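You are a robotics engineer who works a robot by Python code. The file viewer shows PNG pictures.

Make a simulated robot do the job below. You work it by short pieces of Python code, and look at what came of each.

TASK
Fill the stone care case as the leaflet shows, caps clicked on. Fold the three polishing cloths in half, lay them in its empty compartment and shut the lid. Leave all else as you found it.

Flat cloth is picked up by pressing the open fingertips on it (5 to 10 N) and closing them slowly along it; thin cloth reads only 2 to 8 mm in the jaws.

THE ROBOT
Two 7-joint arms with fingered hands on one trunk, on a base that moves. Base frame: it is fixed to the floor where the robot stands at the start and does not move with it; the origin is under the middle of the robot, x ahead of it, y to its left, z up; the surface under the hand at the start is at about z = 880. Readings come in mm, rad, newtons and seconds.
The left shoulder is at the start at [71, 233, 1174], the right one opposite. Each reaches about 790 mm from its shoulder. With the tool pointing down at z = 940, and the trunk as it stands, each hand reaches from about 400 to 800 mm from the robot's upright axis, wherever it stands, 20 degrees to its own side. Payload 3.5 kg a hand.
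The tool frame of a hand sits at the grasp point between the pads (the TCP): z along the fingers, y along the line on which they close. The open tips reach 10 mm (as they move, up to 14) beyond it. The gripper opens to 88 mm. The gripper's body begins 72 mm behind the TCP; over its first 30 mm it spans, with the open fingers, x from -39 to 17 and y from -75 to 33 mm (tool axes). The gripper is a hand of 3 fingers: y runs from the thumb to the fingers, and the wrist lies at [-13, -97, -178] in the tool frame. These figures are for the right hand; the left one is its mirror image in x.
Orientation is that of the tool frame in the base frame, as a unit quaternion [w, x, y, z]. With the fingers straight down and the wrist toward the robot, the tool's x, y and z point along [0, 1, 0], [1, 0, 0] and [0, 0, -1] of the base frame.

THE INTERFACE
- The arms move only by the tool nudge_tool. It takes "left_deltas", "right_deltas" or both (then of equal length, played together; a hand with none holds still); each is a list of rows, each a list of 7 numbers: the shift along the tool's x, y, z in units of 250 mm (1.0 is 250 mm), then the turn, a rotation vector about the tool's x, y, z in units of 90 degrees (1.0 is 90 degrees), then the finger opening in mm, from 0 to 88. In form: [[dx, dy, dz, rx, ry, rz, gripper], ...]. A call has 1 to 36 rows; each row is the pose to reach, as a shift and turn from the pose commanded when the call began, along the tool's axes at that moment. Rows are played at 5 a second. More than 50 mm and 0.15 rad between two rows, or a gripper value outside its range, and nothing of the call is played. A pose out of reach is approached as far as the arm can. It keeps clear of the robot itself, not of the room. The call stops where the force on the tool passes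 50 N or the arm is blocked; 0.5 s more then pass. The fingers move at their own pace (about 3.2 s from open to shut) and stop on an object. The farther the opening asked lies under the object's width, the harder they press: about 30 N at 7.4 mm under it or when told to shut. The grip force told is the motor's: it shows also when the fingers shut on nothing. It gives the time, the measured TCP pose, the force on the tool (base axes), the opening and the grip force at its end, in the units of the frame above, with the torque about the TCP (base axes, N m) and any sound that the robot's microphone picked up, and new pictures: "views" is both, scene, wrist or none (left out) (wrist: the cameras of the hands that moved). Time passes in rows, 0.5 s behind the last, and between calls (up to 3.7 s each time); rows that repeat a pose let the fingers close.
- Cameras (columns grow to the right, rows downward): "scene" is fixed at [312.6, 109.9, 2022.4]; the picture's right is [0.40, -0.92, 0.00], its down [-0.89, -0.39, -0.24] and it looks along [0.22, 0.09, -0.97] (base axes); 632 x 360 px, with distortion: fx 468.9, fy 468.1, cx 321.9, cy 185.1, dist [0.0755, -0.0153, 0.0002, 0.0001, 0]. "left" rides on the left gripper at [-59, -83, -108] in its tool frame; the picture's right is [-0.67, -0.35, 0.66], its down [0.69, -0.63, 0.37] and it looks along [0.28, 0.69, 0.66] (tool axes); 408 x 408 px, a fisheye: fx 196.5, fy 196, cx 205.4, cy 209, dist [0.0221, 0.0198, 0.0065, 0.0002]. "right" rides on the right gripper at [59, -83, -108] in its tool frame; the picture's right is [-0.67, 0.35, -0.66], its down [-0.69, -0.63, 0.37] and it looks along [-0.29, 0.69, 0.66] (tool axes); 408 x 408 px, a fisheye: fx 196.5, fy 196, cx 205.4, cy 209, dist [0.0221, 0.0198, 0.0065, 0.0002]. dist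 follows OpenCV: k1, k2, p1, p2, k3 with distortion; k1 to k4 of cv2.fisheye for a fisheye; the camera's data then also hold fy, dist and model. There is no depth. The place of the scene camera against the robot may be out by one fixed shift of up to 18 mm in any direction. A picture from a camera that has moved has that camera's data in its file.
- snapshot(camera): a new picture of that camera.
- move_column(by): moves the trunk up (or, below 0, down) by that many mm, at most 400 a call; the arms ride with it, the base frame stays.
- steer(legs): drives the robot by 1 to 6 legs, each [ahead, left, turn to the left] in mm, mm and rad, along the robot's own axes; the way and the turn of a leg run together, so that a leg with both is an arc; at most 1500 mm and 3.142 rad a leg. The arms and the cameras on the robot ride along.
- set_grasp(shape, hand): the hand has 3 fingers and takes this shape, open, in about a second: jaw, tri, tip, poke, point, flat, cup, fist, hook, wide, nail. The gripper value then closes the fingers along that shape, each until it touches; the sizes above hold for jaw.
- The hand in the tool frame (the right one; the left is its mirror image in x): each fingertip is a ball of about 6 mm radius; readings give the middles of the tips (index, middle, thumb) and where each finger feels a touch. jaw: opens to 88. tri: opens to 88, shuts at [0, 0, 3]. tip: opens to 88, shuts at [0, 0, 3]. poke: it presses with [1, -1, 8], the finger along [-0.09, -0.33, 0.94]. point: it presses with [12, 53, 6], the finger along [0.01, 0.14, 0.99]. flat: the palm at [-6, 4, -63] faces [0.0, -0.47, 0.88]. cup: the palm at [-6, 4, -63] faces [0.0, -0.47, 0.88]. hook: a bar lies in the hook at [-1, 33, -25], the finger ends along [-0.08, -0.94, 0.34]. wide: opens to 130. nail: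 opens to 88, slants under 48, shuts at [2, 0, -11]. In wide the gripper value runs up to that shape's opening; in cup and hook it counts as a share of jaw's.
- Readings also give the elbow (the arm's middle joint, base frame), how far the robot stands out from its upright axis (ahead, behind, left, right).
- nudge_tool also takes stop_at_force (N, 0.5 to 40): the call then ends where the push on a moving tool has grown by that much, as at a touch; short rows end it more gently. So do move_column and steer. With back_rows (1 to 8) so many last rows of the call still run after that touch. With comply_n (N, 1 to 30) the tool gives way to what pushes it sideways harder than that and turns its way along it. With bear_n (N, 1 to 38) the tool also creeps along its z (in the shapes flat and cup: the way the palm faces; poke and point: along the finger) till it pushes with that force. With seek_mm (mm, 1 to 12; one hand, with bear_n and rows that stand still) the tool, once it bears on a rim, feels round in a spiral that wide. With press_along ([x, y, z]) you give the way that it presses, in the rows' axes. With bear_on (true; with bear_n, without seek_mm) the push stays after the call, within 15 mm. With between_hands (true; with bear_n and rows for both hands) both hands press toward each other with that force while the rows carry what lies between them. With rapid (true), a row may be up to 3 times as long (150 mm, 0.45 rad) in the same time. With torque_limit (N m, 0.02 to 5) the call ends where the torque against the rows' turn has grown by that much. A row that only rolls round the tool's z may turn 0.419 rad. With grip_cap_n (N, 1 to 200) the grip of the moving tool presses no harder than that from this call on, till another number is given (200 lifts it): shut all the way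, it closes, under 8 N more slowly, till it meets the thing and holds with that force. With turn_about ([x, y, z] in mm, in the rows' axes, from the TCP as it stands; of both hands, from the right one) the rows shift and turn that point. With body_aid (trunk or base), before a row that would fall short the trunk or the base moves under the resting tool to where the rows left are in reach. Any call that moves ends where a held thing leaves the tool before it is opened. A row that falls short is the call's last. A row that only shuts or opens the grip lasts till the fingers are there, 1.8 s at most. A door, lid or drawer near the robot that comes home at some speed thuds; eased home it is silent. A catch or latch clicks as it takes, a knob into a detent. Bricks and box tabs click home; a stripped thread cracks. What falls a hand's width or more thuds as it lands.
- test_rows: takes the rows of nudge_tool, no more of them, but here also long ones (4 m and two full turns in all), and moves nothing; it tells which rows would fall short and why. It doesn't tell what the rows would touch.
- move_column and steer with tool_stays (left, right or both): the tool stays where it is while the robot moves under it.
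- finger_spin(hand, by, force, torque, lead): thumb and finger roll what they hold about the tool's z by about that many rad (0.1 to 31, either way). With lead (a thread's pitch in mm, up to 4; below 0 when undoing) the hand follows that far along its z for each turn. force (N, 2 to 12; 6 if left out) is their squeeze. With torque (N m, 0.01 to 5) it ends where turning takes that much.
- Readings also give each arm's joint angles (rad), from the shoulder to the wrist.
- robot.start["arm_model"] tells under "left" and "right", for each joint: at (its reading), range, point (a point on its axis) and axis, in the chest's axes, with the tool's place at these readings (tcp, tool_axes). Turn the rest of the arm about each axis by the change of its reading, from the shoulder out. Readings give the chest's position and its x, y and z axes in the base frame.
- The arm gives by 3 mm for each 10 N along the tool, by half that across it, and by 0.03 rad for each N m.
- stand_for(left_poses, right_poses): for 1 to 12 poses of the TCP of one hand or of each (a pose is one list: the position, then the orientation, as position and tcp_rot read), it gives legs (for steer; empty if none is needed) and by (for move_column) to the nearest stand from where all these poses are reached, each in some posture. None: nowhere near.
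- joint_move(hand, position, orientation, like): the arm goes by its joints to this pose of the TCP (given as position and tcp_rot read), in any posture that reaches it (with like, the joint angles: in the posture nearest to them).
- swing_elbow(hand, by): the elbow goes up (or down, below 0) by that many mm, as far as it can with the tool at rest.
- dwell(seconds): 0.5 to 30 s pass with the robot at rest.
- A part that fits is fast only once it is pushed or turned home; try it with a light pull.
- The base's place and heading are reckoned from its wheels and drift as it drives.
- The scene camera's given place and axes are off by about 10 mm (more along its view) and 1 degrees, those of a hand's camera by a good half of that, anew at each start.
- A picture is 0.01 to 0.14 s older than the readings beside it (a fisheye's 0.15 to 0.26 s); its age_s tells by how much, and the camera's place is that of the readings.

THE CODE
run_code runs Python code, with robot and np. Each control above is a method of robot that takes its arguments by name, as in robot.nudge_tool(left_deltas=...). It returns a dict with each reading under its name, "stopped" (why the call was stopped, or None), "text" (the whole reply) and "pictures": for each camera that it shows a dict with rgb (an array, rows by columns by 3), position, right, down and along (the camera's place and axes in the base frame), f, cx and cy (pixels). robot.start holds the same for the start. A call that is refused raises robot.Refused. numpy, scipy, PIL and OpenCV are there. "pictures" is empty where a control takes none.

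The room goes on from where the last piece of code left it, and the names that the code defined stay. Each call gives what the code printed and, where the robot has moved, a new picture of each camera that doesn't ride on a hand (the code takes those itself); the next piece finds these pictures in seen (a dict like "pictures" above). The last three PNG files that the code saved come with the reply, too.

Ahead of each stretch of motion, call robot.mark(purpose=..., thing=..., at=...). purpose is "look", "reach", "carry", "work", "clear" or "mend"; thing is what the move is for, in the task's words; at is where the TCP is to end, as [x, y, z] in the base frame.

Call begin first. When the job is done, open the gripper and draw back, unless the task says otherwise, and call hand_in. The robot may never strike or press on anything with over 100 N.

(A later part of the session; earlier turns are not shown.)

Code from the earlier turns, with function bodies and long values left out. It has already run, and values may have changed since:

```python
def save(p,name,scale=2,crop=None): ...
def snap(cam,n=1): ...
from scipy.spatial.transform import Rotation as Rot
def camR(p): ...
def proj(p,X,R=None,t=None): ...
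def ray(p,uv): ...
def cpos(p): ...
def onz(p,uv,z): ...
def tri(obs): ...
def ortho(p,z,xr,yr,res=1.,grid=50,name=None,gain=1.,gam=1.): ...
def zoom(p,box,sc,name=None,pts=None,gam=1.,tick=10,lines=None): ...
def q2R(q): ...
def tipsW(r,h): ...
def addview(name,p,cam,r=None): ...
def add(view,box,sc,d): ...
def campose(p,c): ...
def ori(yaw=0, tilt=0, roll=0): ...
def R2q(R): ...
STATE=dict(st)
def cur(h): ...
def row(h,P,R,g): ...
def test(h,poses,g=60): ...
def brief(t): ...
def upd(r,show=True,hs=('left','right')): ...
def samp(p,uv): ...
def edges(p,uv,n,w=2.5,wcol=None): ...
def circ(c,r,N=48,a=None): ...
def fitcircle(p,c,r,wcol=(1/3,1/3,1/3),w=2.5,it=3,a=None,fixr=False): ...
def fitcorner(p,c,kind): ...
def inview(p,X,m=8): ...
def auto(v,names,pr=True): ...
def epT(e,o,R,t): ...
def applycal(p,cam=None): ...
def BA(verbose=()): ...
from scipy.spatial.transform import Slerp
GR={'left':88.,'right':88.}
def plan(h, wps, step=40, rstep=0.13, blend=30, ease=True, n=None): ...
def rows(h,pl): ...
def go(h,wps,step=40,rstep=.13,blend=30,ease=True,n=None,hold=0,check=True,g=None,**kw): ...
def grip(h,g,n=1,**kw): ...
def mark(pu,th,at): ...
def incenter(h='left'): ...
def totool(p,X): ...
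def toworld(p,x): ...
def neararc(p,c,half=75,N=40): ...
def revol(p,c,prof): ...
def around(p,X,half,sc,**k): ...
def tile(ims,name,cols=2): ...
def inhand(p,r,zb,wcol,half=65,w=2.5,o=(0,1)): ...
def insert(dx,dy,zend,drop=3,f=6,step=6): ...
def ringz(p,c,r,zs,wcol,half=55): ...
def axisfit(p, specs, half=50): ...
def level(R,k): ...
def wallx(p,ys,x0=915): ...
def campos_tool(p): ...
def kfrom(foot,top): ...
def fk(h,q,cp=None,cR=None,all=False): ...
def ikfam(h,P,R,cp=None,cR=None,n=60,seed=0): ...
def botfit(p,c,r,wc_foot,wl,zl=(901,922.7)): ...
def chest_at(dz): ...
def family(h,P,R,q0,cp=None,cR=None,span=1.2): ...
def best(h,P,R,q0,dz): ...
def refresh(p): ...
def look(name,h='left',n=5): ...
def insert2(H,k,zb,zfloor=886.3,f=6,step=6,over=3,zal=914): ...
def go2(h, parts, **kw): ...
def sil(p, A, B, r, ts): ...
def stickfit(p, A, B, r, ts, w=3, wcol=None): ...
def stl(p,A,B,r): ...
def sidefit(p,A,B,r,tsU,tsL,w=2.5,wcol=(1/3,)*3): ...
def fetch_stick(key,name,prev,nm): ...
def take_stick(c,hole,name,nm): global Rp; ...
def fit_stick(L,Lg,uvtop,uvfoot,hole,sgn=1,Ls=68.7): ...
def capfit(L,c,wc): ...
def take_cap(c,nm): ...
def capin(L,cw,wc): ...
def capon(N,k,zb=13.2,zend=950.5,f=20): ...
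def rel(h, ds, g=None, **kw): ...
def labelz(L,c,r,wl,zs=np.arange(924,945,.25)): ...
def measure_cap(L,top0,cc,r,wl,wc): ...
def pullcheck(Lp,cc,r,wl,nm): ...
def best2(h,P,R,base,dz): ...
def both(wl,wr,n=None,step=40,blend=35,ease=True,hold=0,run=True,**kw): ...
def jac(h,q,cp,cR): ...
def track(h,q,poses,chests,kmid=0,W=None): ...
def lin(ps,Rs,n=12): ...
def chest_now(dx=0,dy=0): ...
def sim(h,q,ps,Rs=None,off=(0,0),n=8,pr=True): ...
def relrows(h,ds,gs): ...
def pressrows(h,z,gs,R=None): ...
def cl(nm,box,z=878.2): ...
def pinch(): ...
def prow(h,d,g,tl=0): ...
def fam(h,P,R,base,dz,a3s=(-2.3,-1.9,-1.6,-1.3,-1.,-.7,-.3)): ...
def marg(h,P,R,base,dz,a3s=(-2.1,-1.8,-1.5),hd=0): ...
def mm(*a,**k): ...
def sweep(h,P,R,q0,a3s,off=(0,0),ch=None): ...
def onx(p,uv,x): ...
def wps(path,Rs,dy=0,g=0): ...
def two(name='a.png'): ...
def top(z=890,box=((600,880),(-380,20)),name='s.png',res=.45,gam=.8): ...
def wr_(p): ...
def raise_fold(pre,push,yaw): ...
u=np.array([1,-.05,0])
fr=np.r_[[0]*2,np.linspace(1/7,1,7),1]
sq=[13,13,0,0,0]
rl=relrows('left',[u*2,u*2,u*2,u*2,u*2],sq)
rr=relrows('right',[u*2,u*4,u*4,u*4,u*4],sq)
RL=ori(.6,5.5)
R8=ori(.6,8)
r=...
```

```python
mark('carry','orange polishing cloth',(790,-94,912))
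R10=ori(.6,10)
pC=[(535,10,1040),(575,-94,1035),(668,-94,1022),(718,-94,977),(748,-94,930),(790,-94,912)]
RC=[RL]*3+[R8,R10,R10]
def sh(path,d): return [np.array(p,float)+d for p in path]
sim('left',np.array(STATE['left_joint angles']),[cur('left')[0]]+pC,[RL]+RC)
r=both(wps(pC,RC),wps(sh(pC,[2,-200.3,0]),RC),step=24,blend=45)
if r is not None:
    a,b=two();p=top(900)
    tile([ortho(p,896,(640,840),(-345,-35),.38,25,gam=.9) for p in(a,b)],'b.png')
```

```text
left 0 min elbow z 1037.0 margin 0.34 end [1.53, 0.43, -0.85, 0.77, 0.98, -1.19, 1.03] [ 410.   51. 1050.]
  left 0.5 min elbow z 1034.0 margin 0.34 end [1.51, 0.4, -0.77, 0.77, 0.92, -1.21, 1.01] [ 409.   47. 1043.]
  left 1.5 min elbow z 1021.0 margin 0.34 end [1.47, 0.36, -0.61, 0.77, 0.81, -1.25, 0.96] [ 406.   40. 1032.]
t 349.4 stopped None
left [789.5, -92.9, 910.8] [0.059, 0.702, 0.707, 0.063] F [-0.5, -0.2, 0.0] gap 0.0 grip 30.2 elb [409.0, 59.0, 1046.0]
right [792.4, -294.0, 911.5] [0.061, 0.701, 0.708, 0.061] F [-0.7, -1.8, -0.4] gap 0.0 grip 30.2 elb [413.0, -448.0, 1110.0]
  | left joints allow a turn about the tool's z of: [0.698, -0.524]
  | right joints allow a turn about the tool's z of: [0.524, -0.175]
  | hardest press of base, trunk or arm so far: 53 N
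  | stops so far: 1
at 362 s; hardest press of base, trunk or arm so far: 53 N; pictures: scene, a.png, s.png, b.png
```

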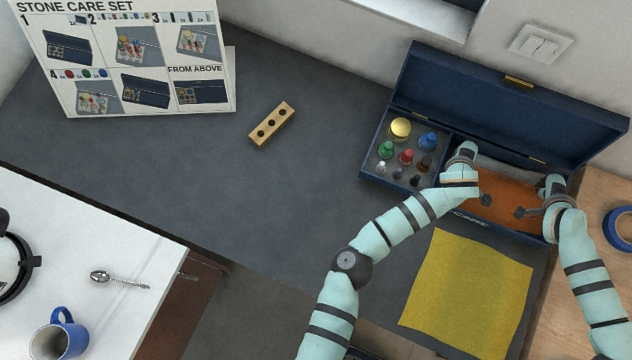

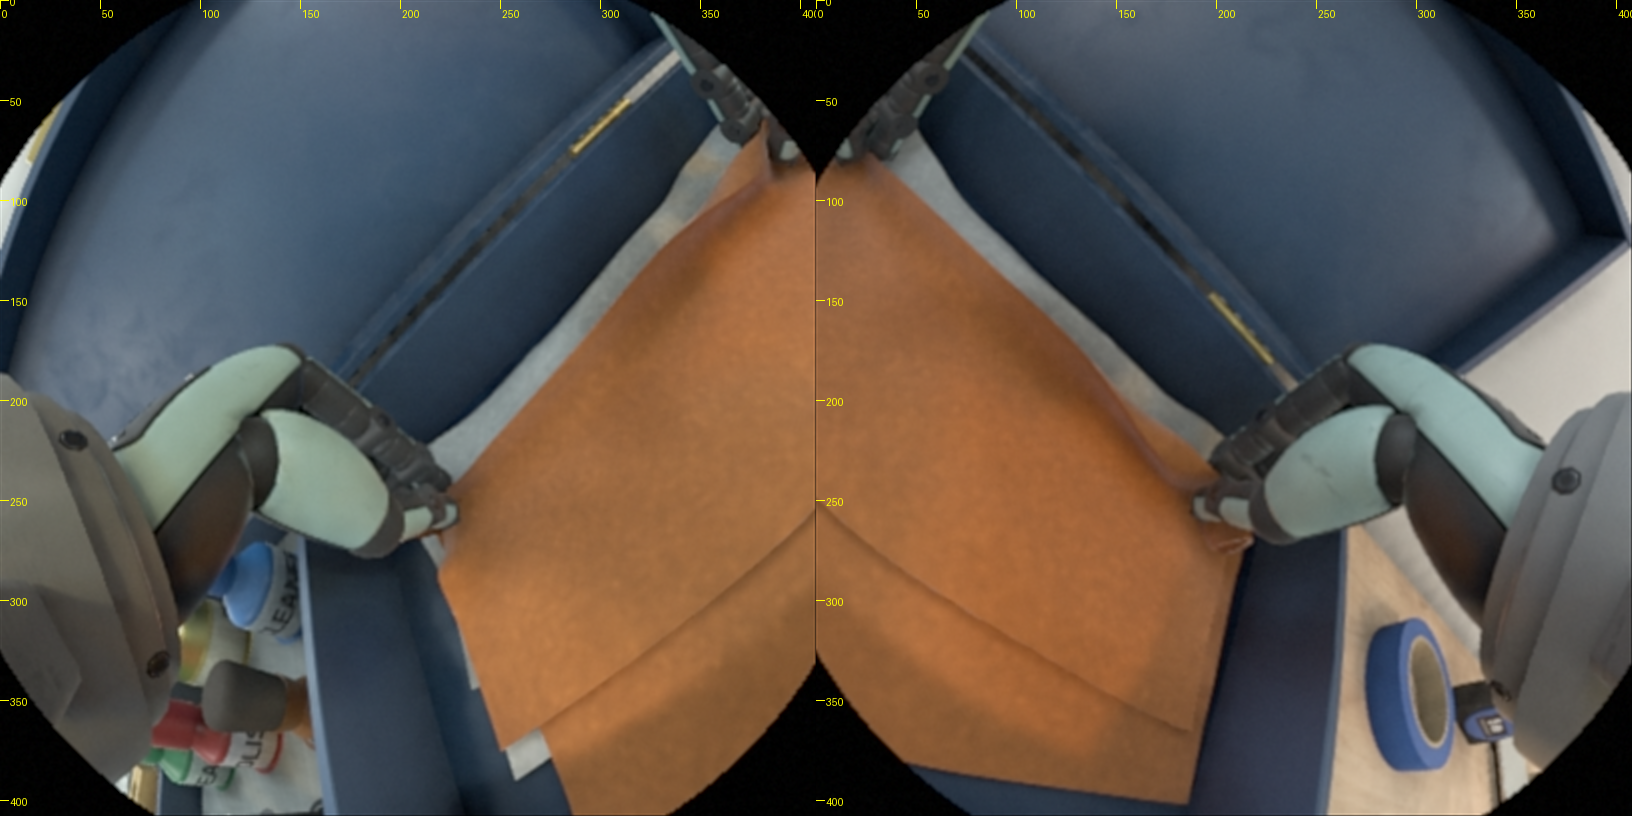

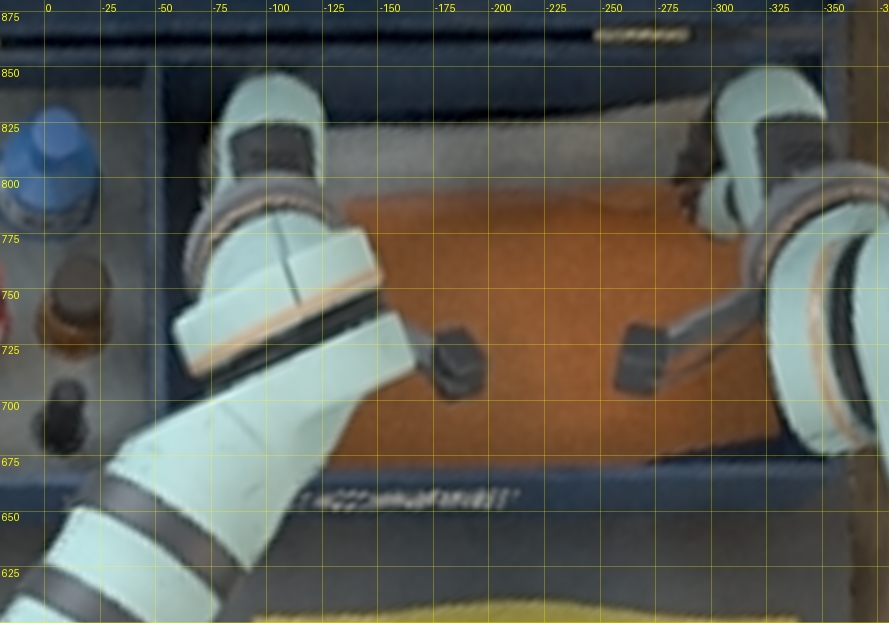

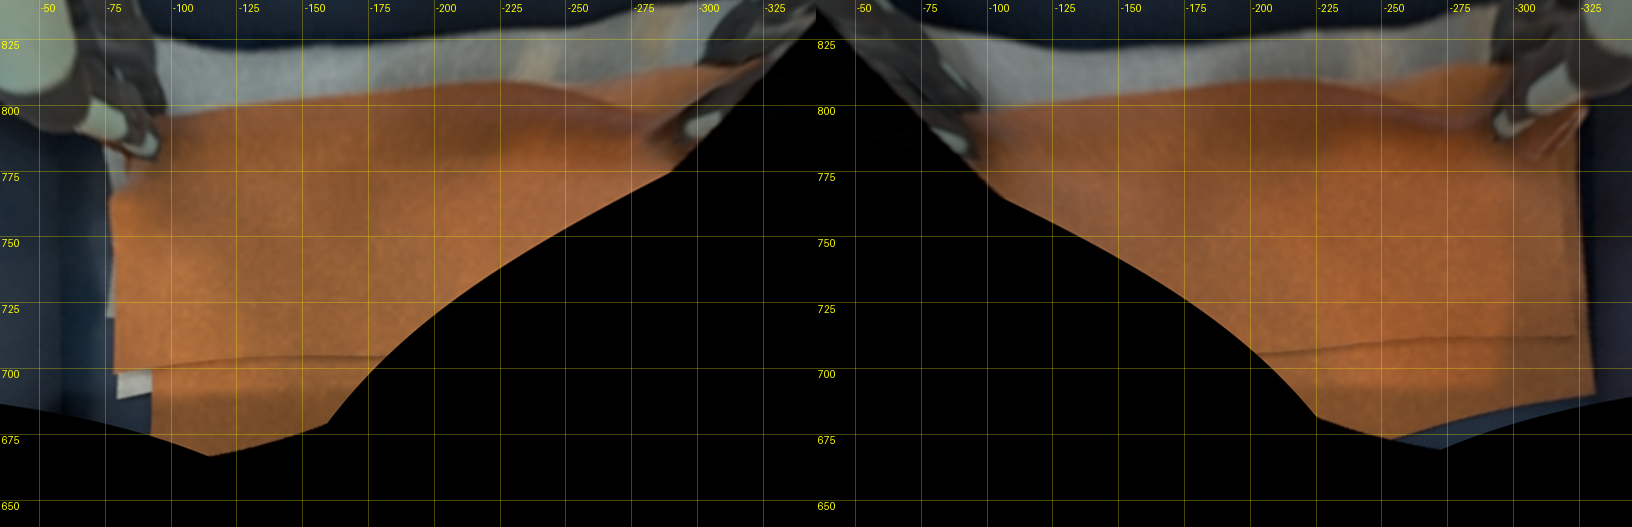

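```python
mark('mend','orange polishing cloth',(722,-93,1000))
wl=[((776,-93,965),R8,0),((760,-94,1002),R8,0),((722,-93,1002),R8,0)]
wr=[((759,-293,962),R8,0),((737,-293,990),R8,0),((718,-293.5,1000),R8,0)]
def sync(wl,wr,ns,**kw):
    # same number of rows for each stretch in both hands
    out={}
    for h,w in(('left',wl),('right',wr)):
        p,R=cur(h);g=GR[h];pl=[]
        for (P,R1,g1),n in zip(w,ns):
            P=np.array(P,float);sl=Slerp([0,1],Rot.from_matrix([R,R1]))
            for i in range(1,n+1): pl.append((p+(P-p)*i/n,sl([i/n]).as_matrix()[0],g1))
            p,R=P,R1
        out[h+'_deltas']=rows(h,pl)
    t=robot.test_rows(**out)['text']
    if not t.startswith('every row'): print('NOT RUN',t);return
    r=upd(robot.nudge_tool(**out,**kw));GR['left']=wl[-1][2];GR['right']=wr[-1][2];return r
r=sync(wl,wr,[4,3,3])
a,b=two();p=top(900)
tile([ortho(p,896,(640,840),(-345,-35),.38,25,gam=.9) for p in(a,b)],'b.png')
```

```text
t 365.2 stopped None
left [721.8, -92.8, 1001.7] [0.048, 0.702, 0.709, 0.049] F [-0.7, -0.4, -0.1] gap 0.0 grip 30.0 elb [404.0, 108.0, 1067.0]
right [717.0, -293.7, 999.5] [0.05, 0.7, 0.71, 0.052] F [-2.1, -3.3, 0.0] gap 0.0 grip 29.7 elb [390.0, -514.0, 1187.0]
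  | left joints allow a turn about the tool's z of: [1.396, -1.222]
  | right joints allow a turn about the tool's z of: [1.222, -0.349]
  | hardest press of base, trunk or arm so far: 53 N
  | stops so far: 1
at 372 s; hardest press of base, trunk or arm so far: 53 N; pictures: scene, a.png, s.png, b.png
```

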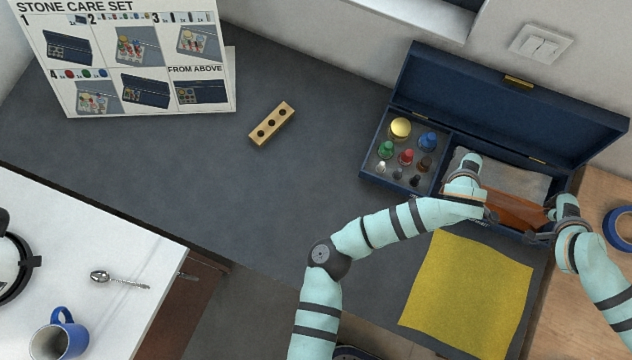

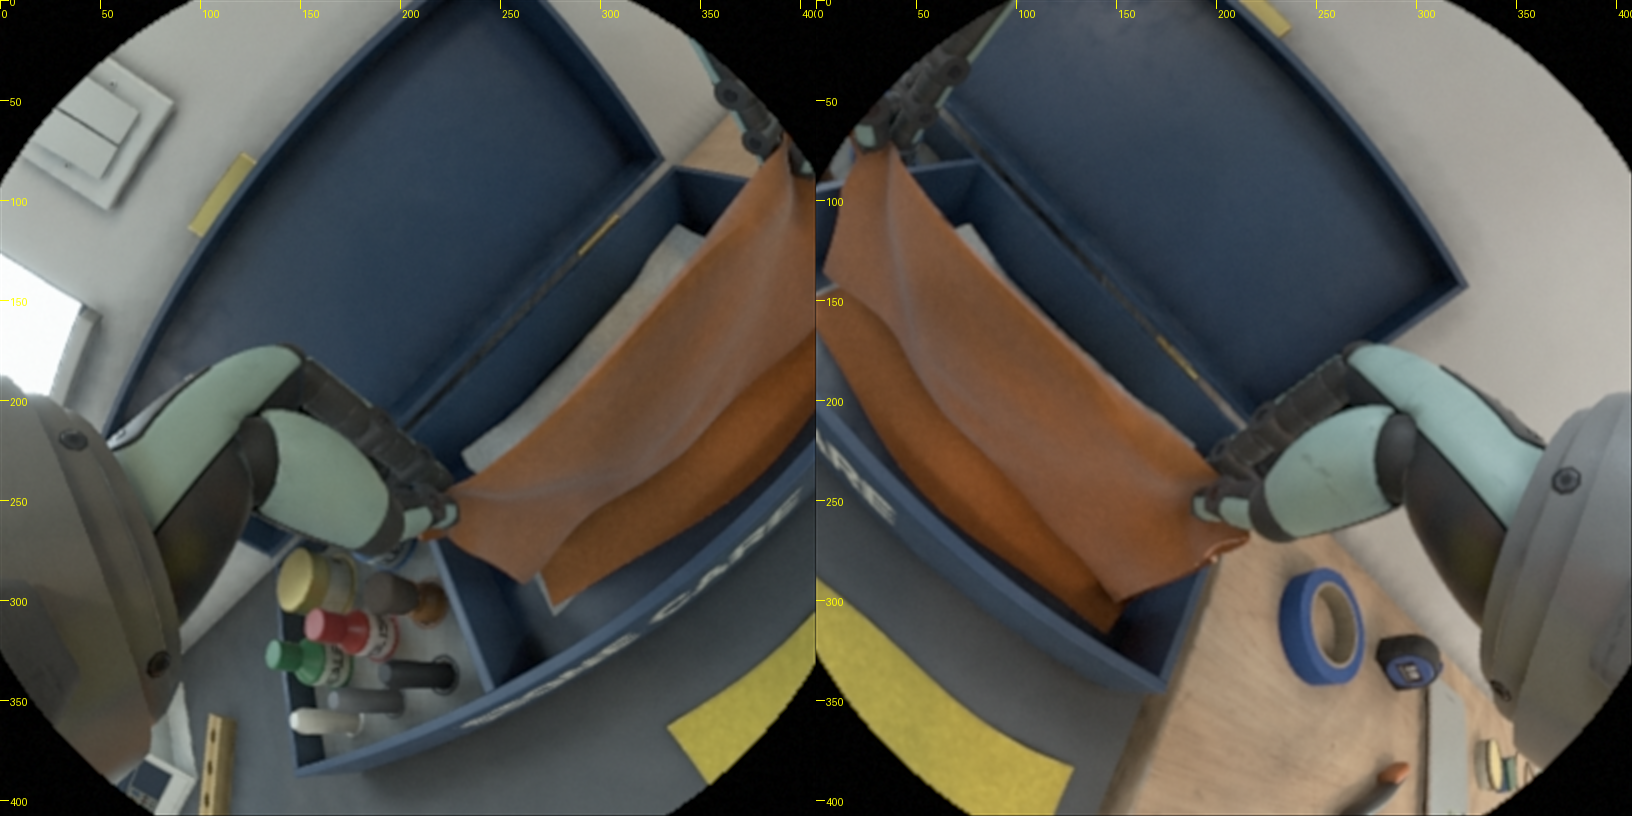

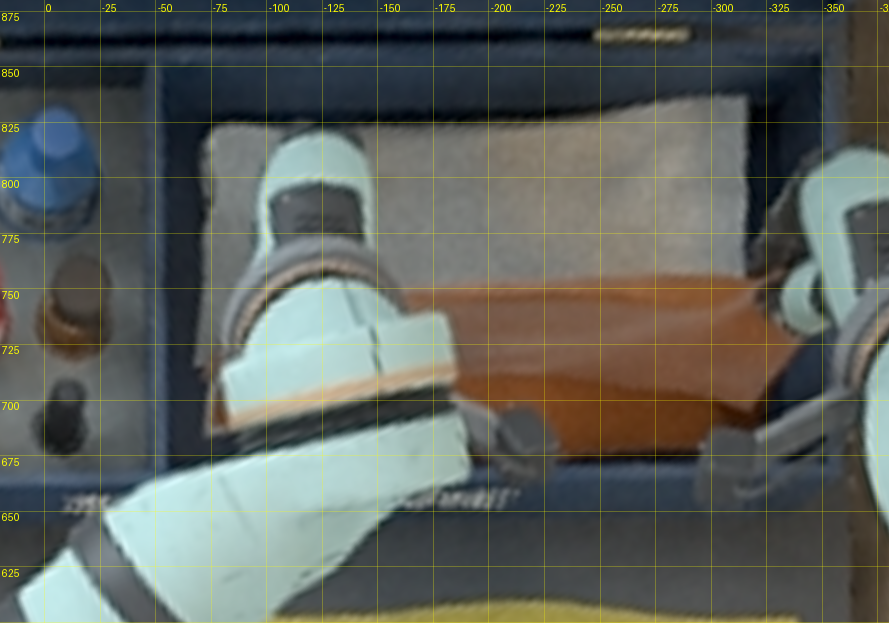

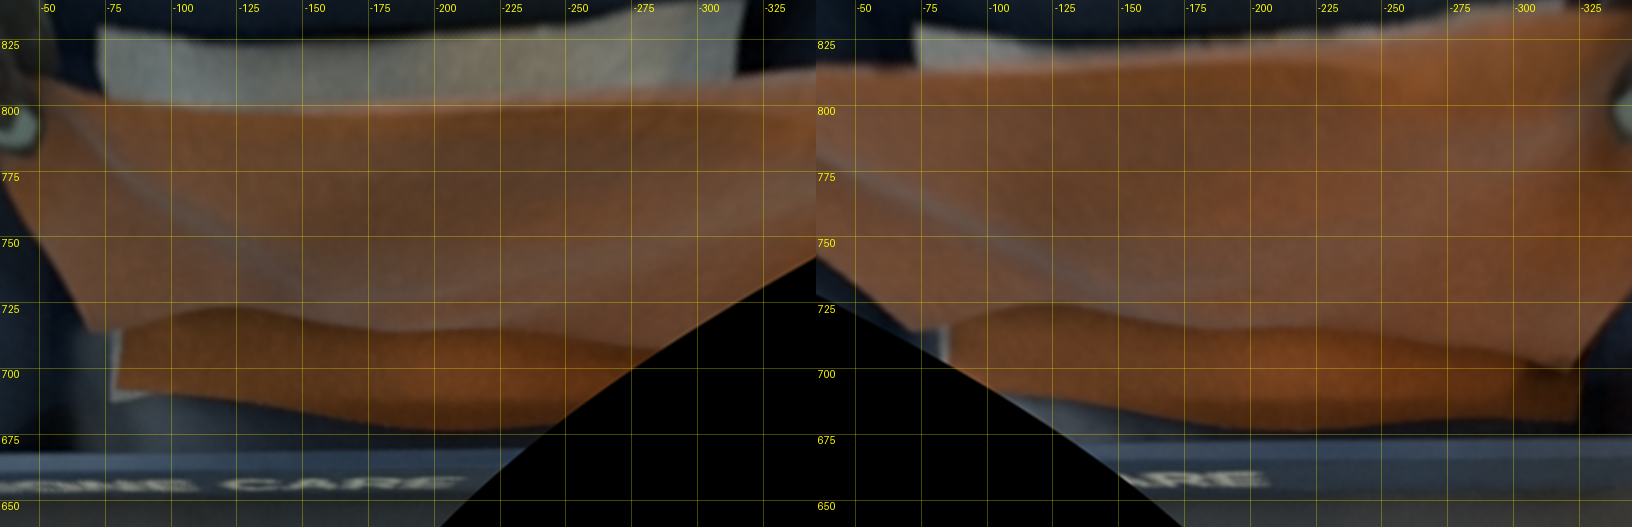

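```python
mark('mend','orange polishing cloth',(766,-96,915))
wl=[((712,-96,1010),R8,0),((697,-97,1008),R8,0),((697,-97,995),R8,0),((711,-97,974),R8,0),((741,-97,945),R8,0),((767,-97,915),R8,0)]
wr=[((706,-296,1007),R8,0),((692,-297,1005),R8,0),((692,-297,992),R8,0),((705,-297,972),R8,0),((735,-297,944),R8,0),((761,-297,915),R8,0)]
r=sync(wl,wr,[1,2,2,2,3,3])
a,b=two();p=top(900)
tile([ortho(p,899,(640,840),(-345,-35),.38,25,gam=.9) for p in(a,b)],'b.png')
```

```text
t 375.4 stopped None
left [767.5, -97.4, 914.9] [0.048, 0.702, 0.708, 0.049] F [-0.9, 0.4, 0.5] gap 0.0 grip 30.5 elb [406.0, 73.0, 1040.0]
right [760.9, -297.0, 915.4] [0.049, 0.702, 0.708, 0.048] F [-0.9, -2.8, 0.7] gap 0.0 grip 30.6 elb [408.0, -481.0, 1126.0]
  | left joints allow a turn about the tool's z of: [0.873, -0.698]
  | right joints allow a turn about the tool's z of: [0.873, -0.349]
  | hardest press of base, trunk or arm so far: 53 N
  | stops so far: 1
at 377 s; hardest press of base, trunk or arm so far: 53 N; pictures: scene, a.png, s.png, b.png
```

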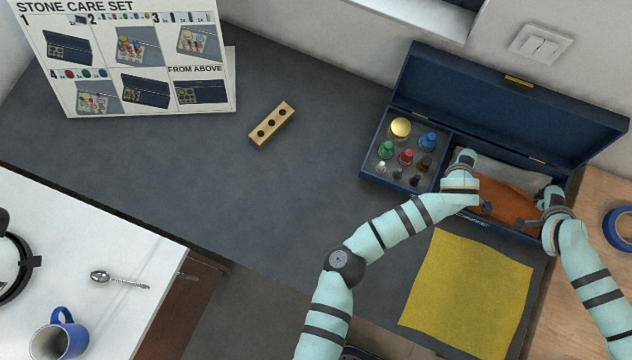

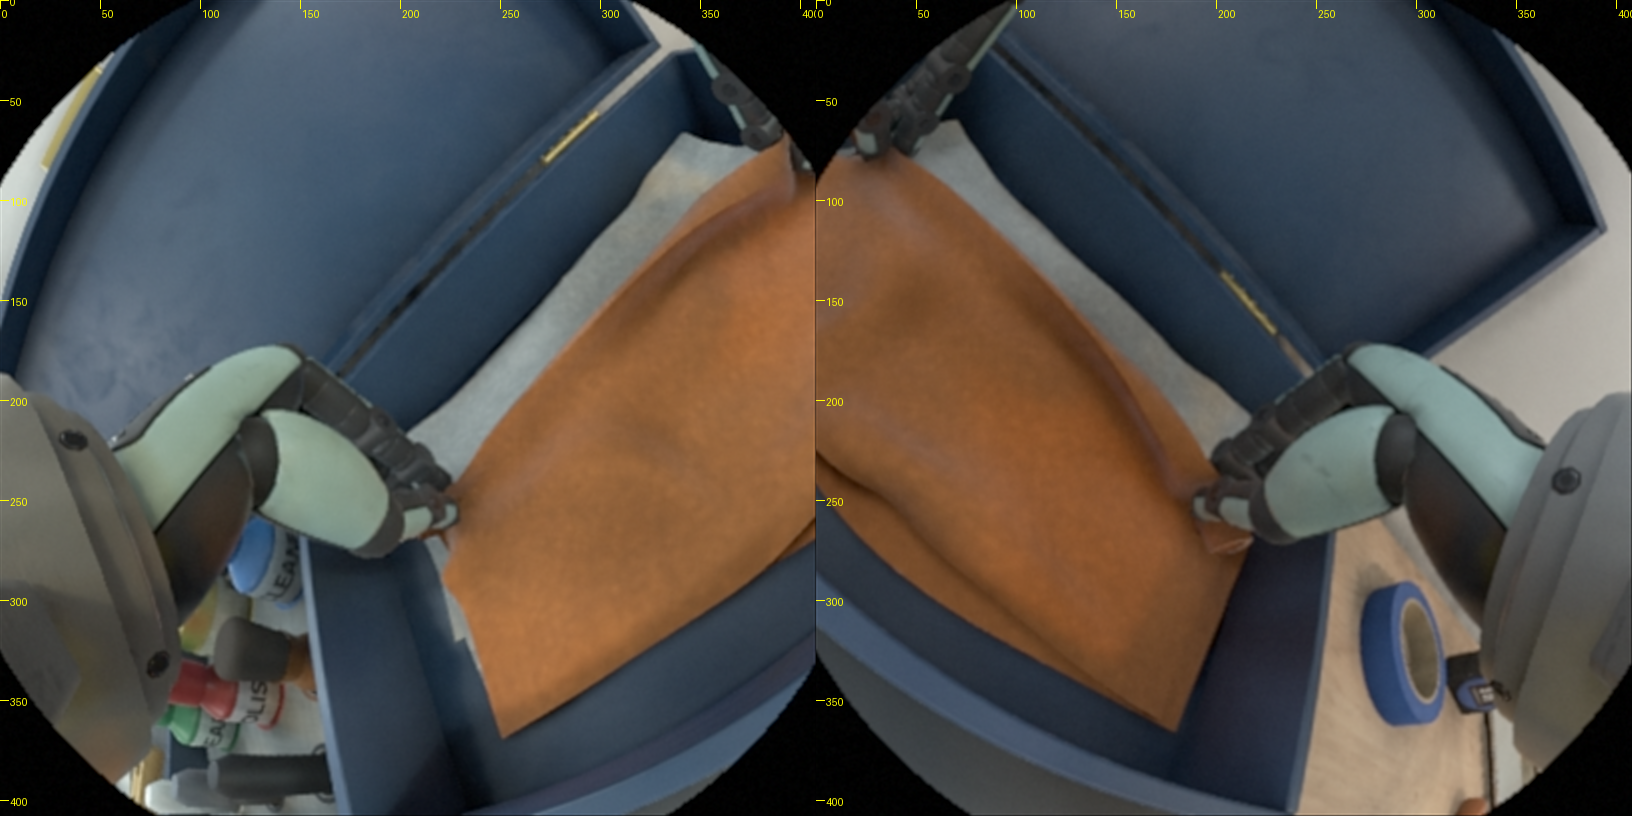

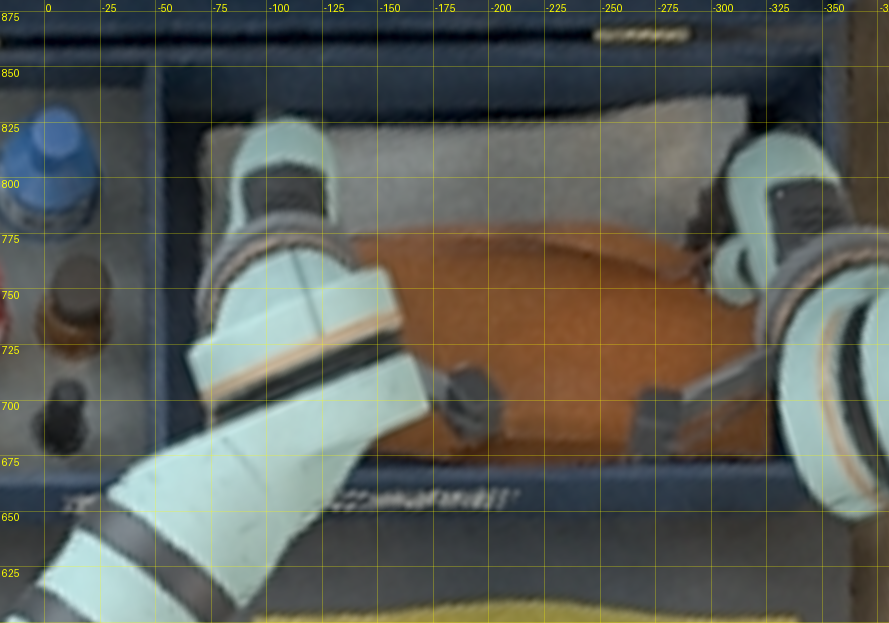

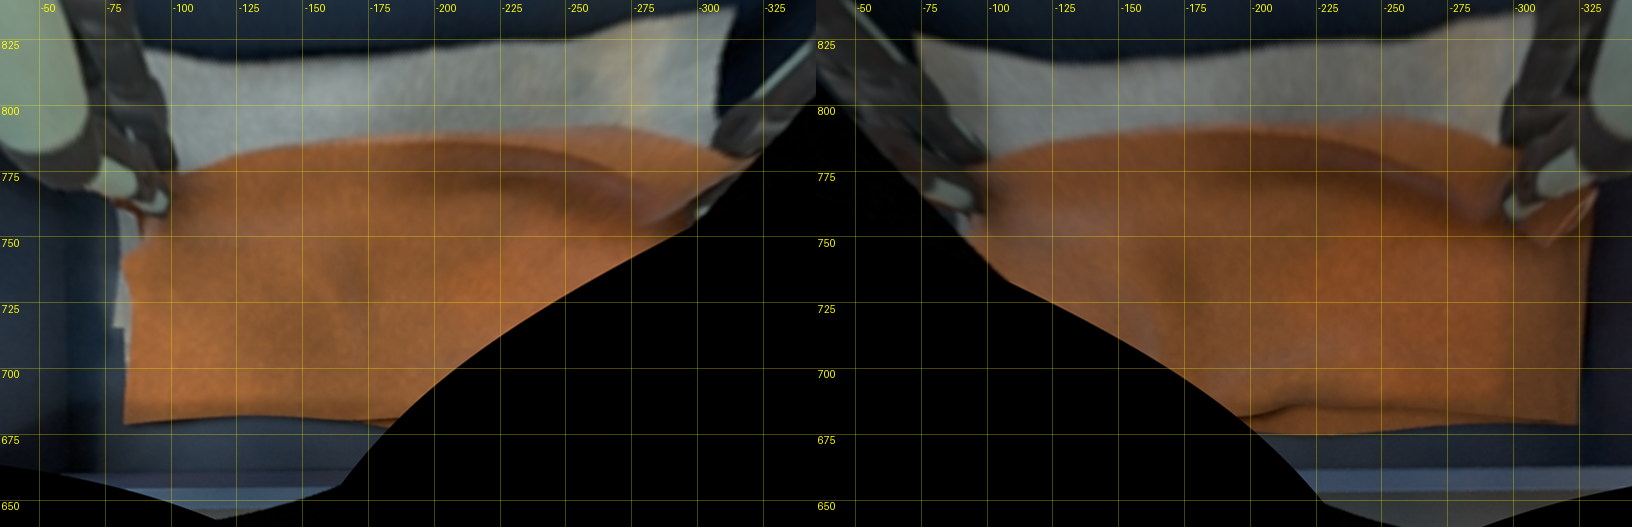

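```python
mark('carry','orange polishing cloth',(786,-97,915))
r=sync([((778,-97,922),R8,0),((786,-97,915),R8,0)],[((766,-297,919),R8,0),((770,-297,915),R8,0)],[2,1])
if r['stopped'] is None:
    mark('clear','orange polishing cloth',(780,-97,965))
    ds=[(0,0,0),(2,0,0),(3,0,3),(3,0,14),(0,0,32),(-6,0,50)]
    r=upd(robot.nudge_tool(left_deltas=relrows('left',ds,[22]*6),right_deltas=relrows('right',[(0,0,0),(5,0,0),(9,0,3),(10,0,14),(8,0,32),(4,0,50)],[26]*6)));GR['left']=22;GR['right']=26
a,b=two();p=top(900)
tile([ortho(p,899,(640,840),(-345,-35),.38,25,gam=.9) for p in(a,b)],'b.png')
```

```text
t 378.2 stopped None
left [786.7, -96.6, 915.3] [0.05, 0.702, 0.708, 0.051] F [-0.3, -0.2, 0.0] gap 0.0 grip 29.6 elb [410.0, 52.0, 1051.0]
right [770.4, -297.1, 914.6] [0.049, 0.702, 0.708, 0.051] F [-3.5, -2.9, -0.2] gap 0.0 grip 30.4 elb [410.0, -473.0, 1121.0]
  | left joints allow a turn about the tool's z of: [0.698, -0.524]
  | right joints allow a turn about the tool's z of: [0.698, -0.349]
  | hardest press of base, trunk or arm so far: 53 N
  | stops so far: 1
t 380.9 stopped None
left [780.8, -95.8, 965.5] [0.05, 0.702, 0.708, 0.051] F [-1.3, -1.0, -0.1] gap 21.2 grip 0.0 elb [412.0, 58.0, 1070.0]
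right [774.7, -296.8, 965.3] [0.05, 0.702, 0.708, 0.051] F [-1.2, -1.7, -0.8] gap 26.9 grip 0.1 elb [408.0, -468.0, 1146.0]
  | left joints allow a turn about the tool's z of: [0.698, -0.698]
  | right joints allow a turn about the tool's z of: [0.698, -0.175]
  | hardest press of base, trunk or arm so far: 53 N
  | stops so far: 1
at 381 s; hardest press of base, trunk or arm so far: 53 N; pictures: scene, a.png, s.png, b.png
```

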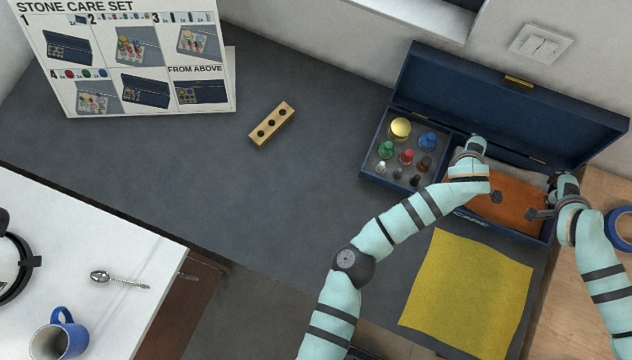

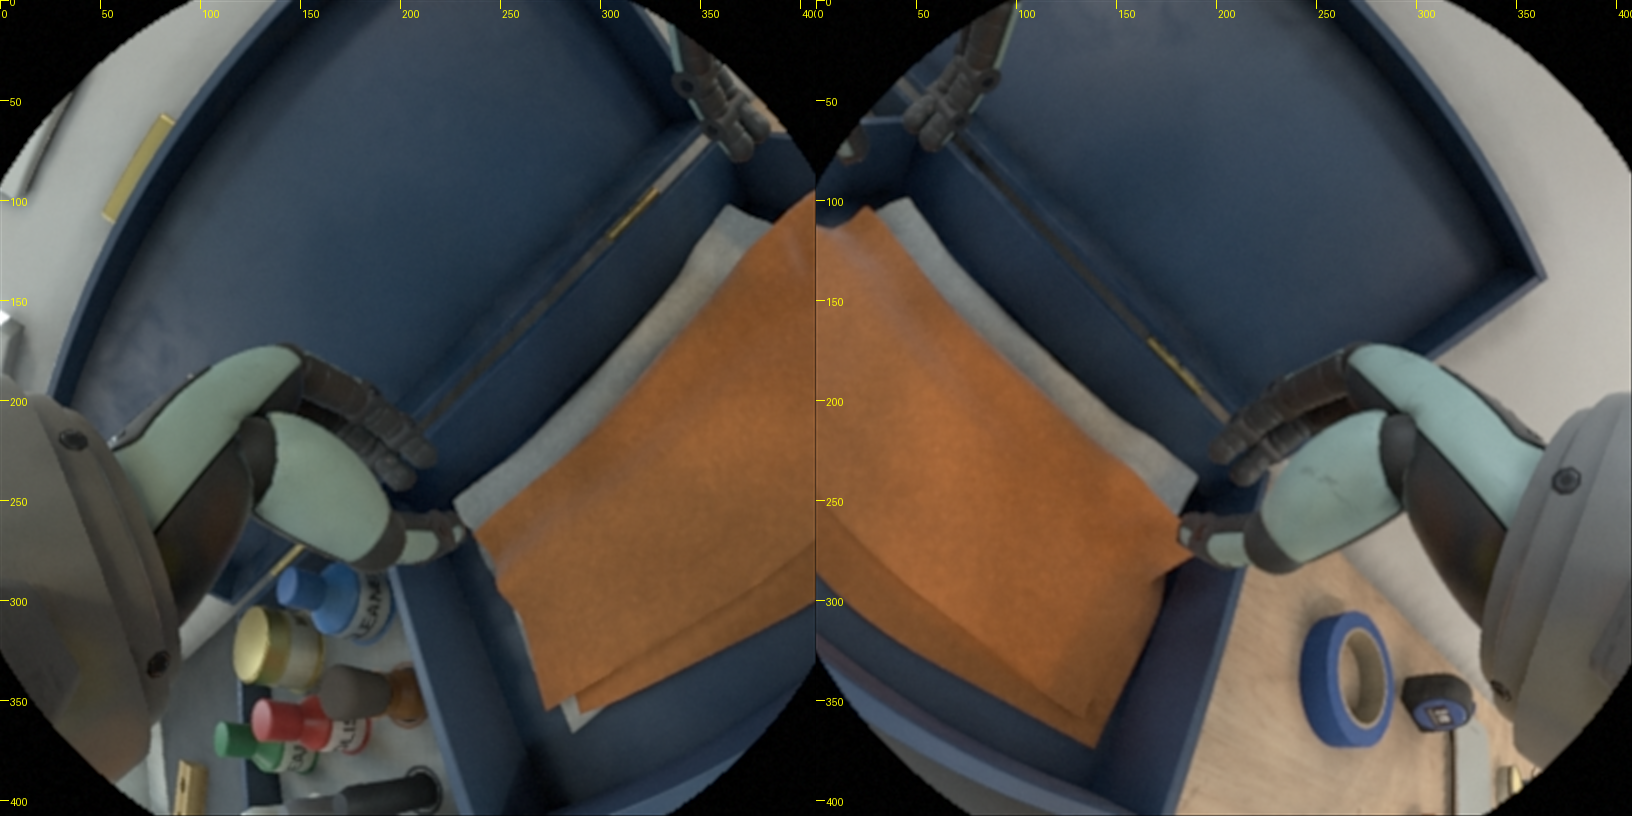

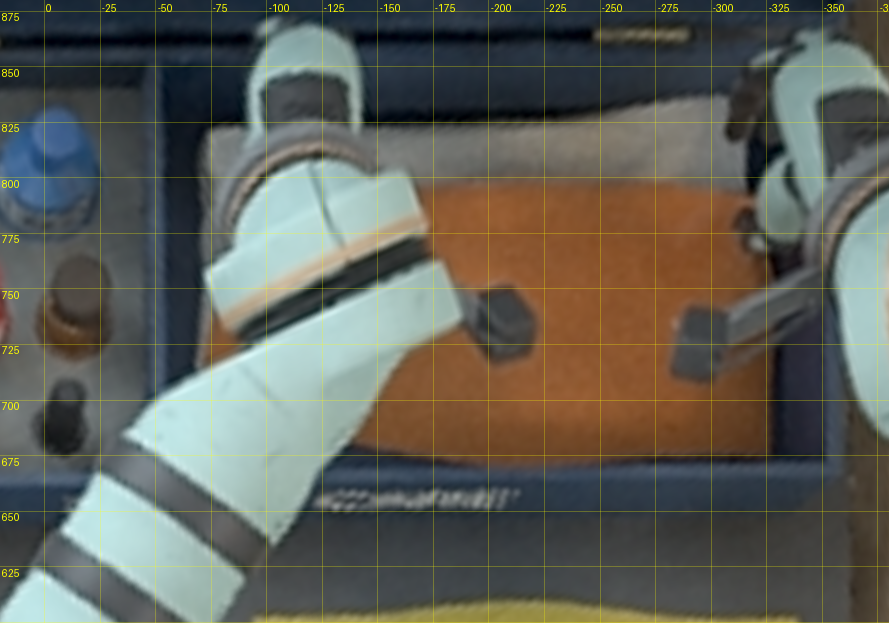

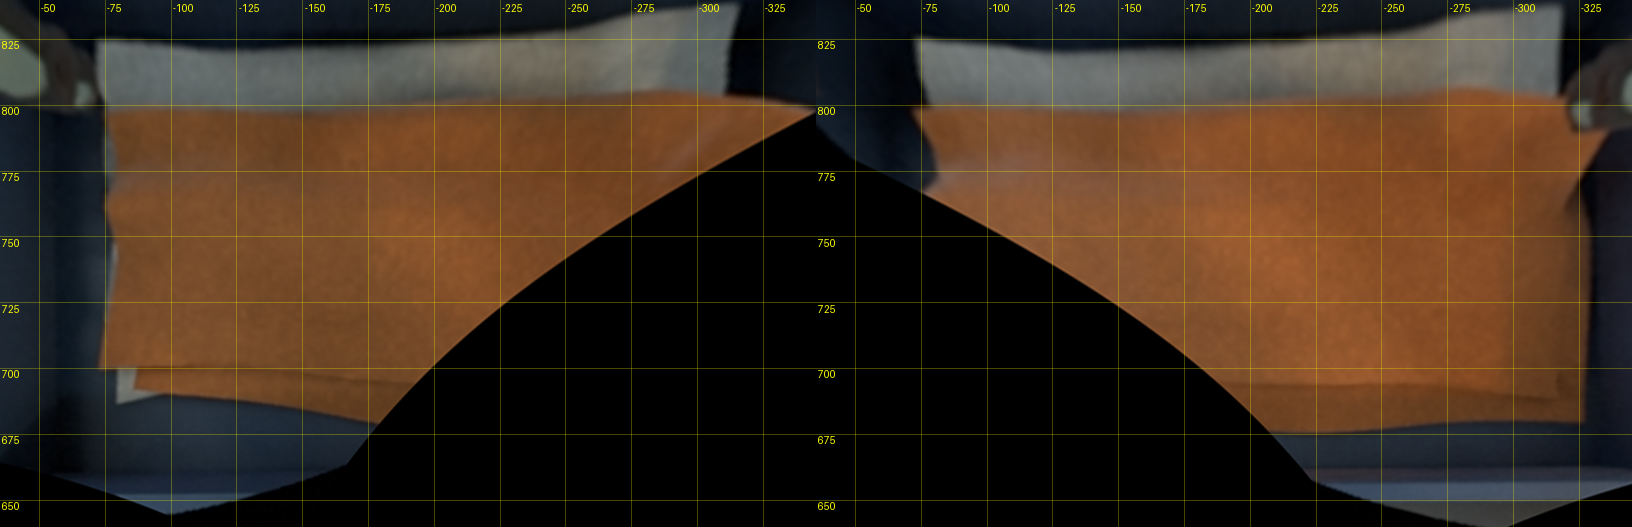

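```python
Ry=ori(0,5.5)
yL=[(735,-100,1000),(600,-120,985),(496,-124,930),(492,-124,899)]
yR=[(730,-300,1000),(600,-320,985),(496,-325,930),(492,-325,899)]
RY=[R8,Ry,Ry,Ry];G=[34,58,58,58]
sim('left',np.array(STATE['left_joint angles']),[cur('left')[0]]+yL,[R8]+RY)
sim('right',np.array(STATE['right_joint angles']),[cur('right')[0]]+yR,[R8]+RY)
r=both([(np.array(p,float),R,g) for p,R,g in zip(yL,RY,G)],[(np.array(p,float),R,g) for p,R,g in zip(yR,RY,G)],step=34,blend=40,run=False)
print(STATE['right_joint angles'])
```

```text
left 0 min elbow z 992.0 margin 0.27 end [1.21, 0.74, -0.93, 2.24, 1.4, -2.29, 2.25] [366. 166. 992.]
  left 0.5 min elbow z 1002.0 margin 0.27 end [1.24, 0.76, -0.97, 2.24, 1.4, -2.26, 2.26] [ 368.  168. 1002.]
  left 1.5 min elbow z 1008.0 margin 0.27 end [1.31, 0.81, -1.05, 2.24, 1.4, -2.18, 2.28] [ 373.  173. 1023.]
  right 0 min elbow z 1148.0 margin 0.06 end [1.87, 1.11, -1.72, 2.33, -2.81, 1.53, -1.73] [ 352. -601. 1178.]
  right 0.5 min elbow z 1148.0 margin 0.05 end [1.84, 1.11, -1.69, 2.33, -2.82, 1.55, -1.76] [ 352. -603. 1172.]
  right 1.5 min elbow z 1149.0 margin 0.02 end [1.78, 1.11, -1.62, 2.33, -2.84, 1.59, -1.81] [ 352. -608. 1160.]
NOT RUN: every row is in reach
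left fingertips at the last pose, as now bent (base frame): [[509.0, -129.0, 897.0], [509.0, -115.0, 897.0], [474.0, -124.0, 895.0]]
right fingertips at the last pose, as now bent (base frame): [[511.0, -320.0, 897.0], [511.0, -334.0, 898.0], [472.0, -325.0, 895.0]]
[1.859, 0.607, -1.525, 0.92, -2.196, 1.066, -2.534]
at 381 s; hardest press of base, trunk or arm so far: 53 N; pictures: scene
```

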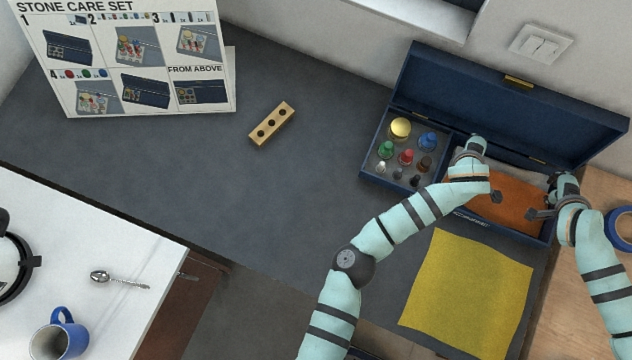

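```python
mark('reach','yellow polishing cloth',(492,-124,899))
r=both([(np.array(p,float),R,g) for p,R,g in zip(yL,RY,G)],[(np.array(p,float),R,g) for p,R,g in zip(yR,RY,G)],step=32,blend=40)
print(STATE['left_joint angles'],STATE['right_joint angles'])
a,b=cl('x',((330,640),(-380,-60)))
print(cur('left')[0].round(1).tolist(),cur('right')[0].round(1).tolist())
p=top(905,box=((600,880),(-380,20)))
```

```text
t 384.1 stopped None
left [490.8, -124.4, 899.8] [0.035, 0.706, 0.707, 0.031] F [-0.7, -0.7, 0.7] gap 57.1 grip 0.1 elb [368.0, 170.0, 1009.0]
right [490.4, -326.1, 899.5] [0.035, 0.706, 0.707, 0.033] F [-2.0, -1.9, 0.5] gap 56.5 grip 0.1 elb [349.0, -603.0, 1178.0]
  | left joints allow a turn about the tool's z of: [3.142, -0.349]
  | right joints allow a turn about the tool's z of: [5.585, -1.047]
  | hardest press of base, trunk or arm so far: 53 N
  | stops so far: 1
[1.264, 0.78, -0.983, 2.255, 1.424, -2.251, 2.283] [1.871, 1.112, -1.71, 2.346, -2.808, 1.55, -1.747]
[490.8, -124.5, 899.7] [490.3, -326.2, 899.5]
at 384 s; hardest press of base, trunk or arm so far: 53 N; pictures: scene, a.png, b.png, s.png
```

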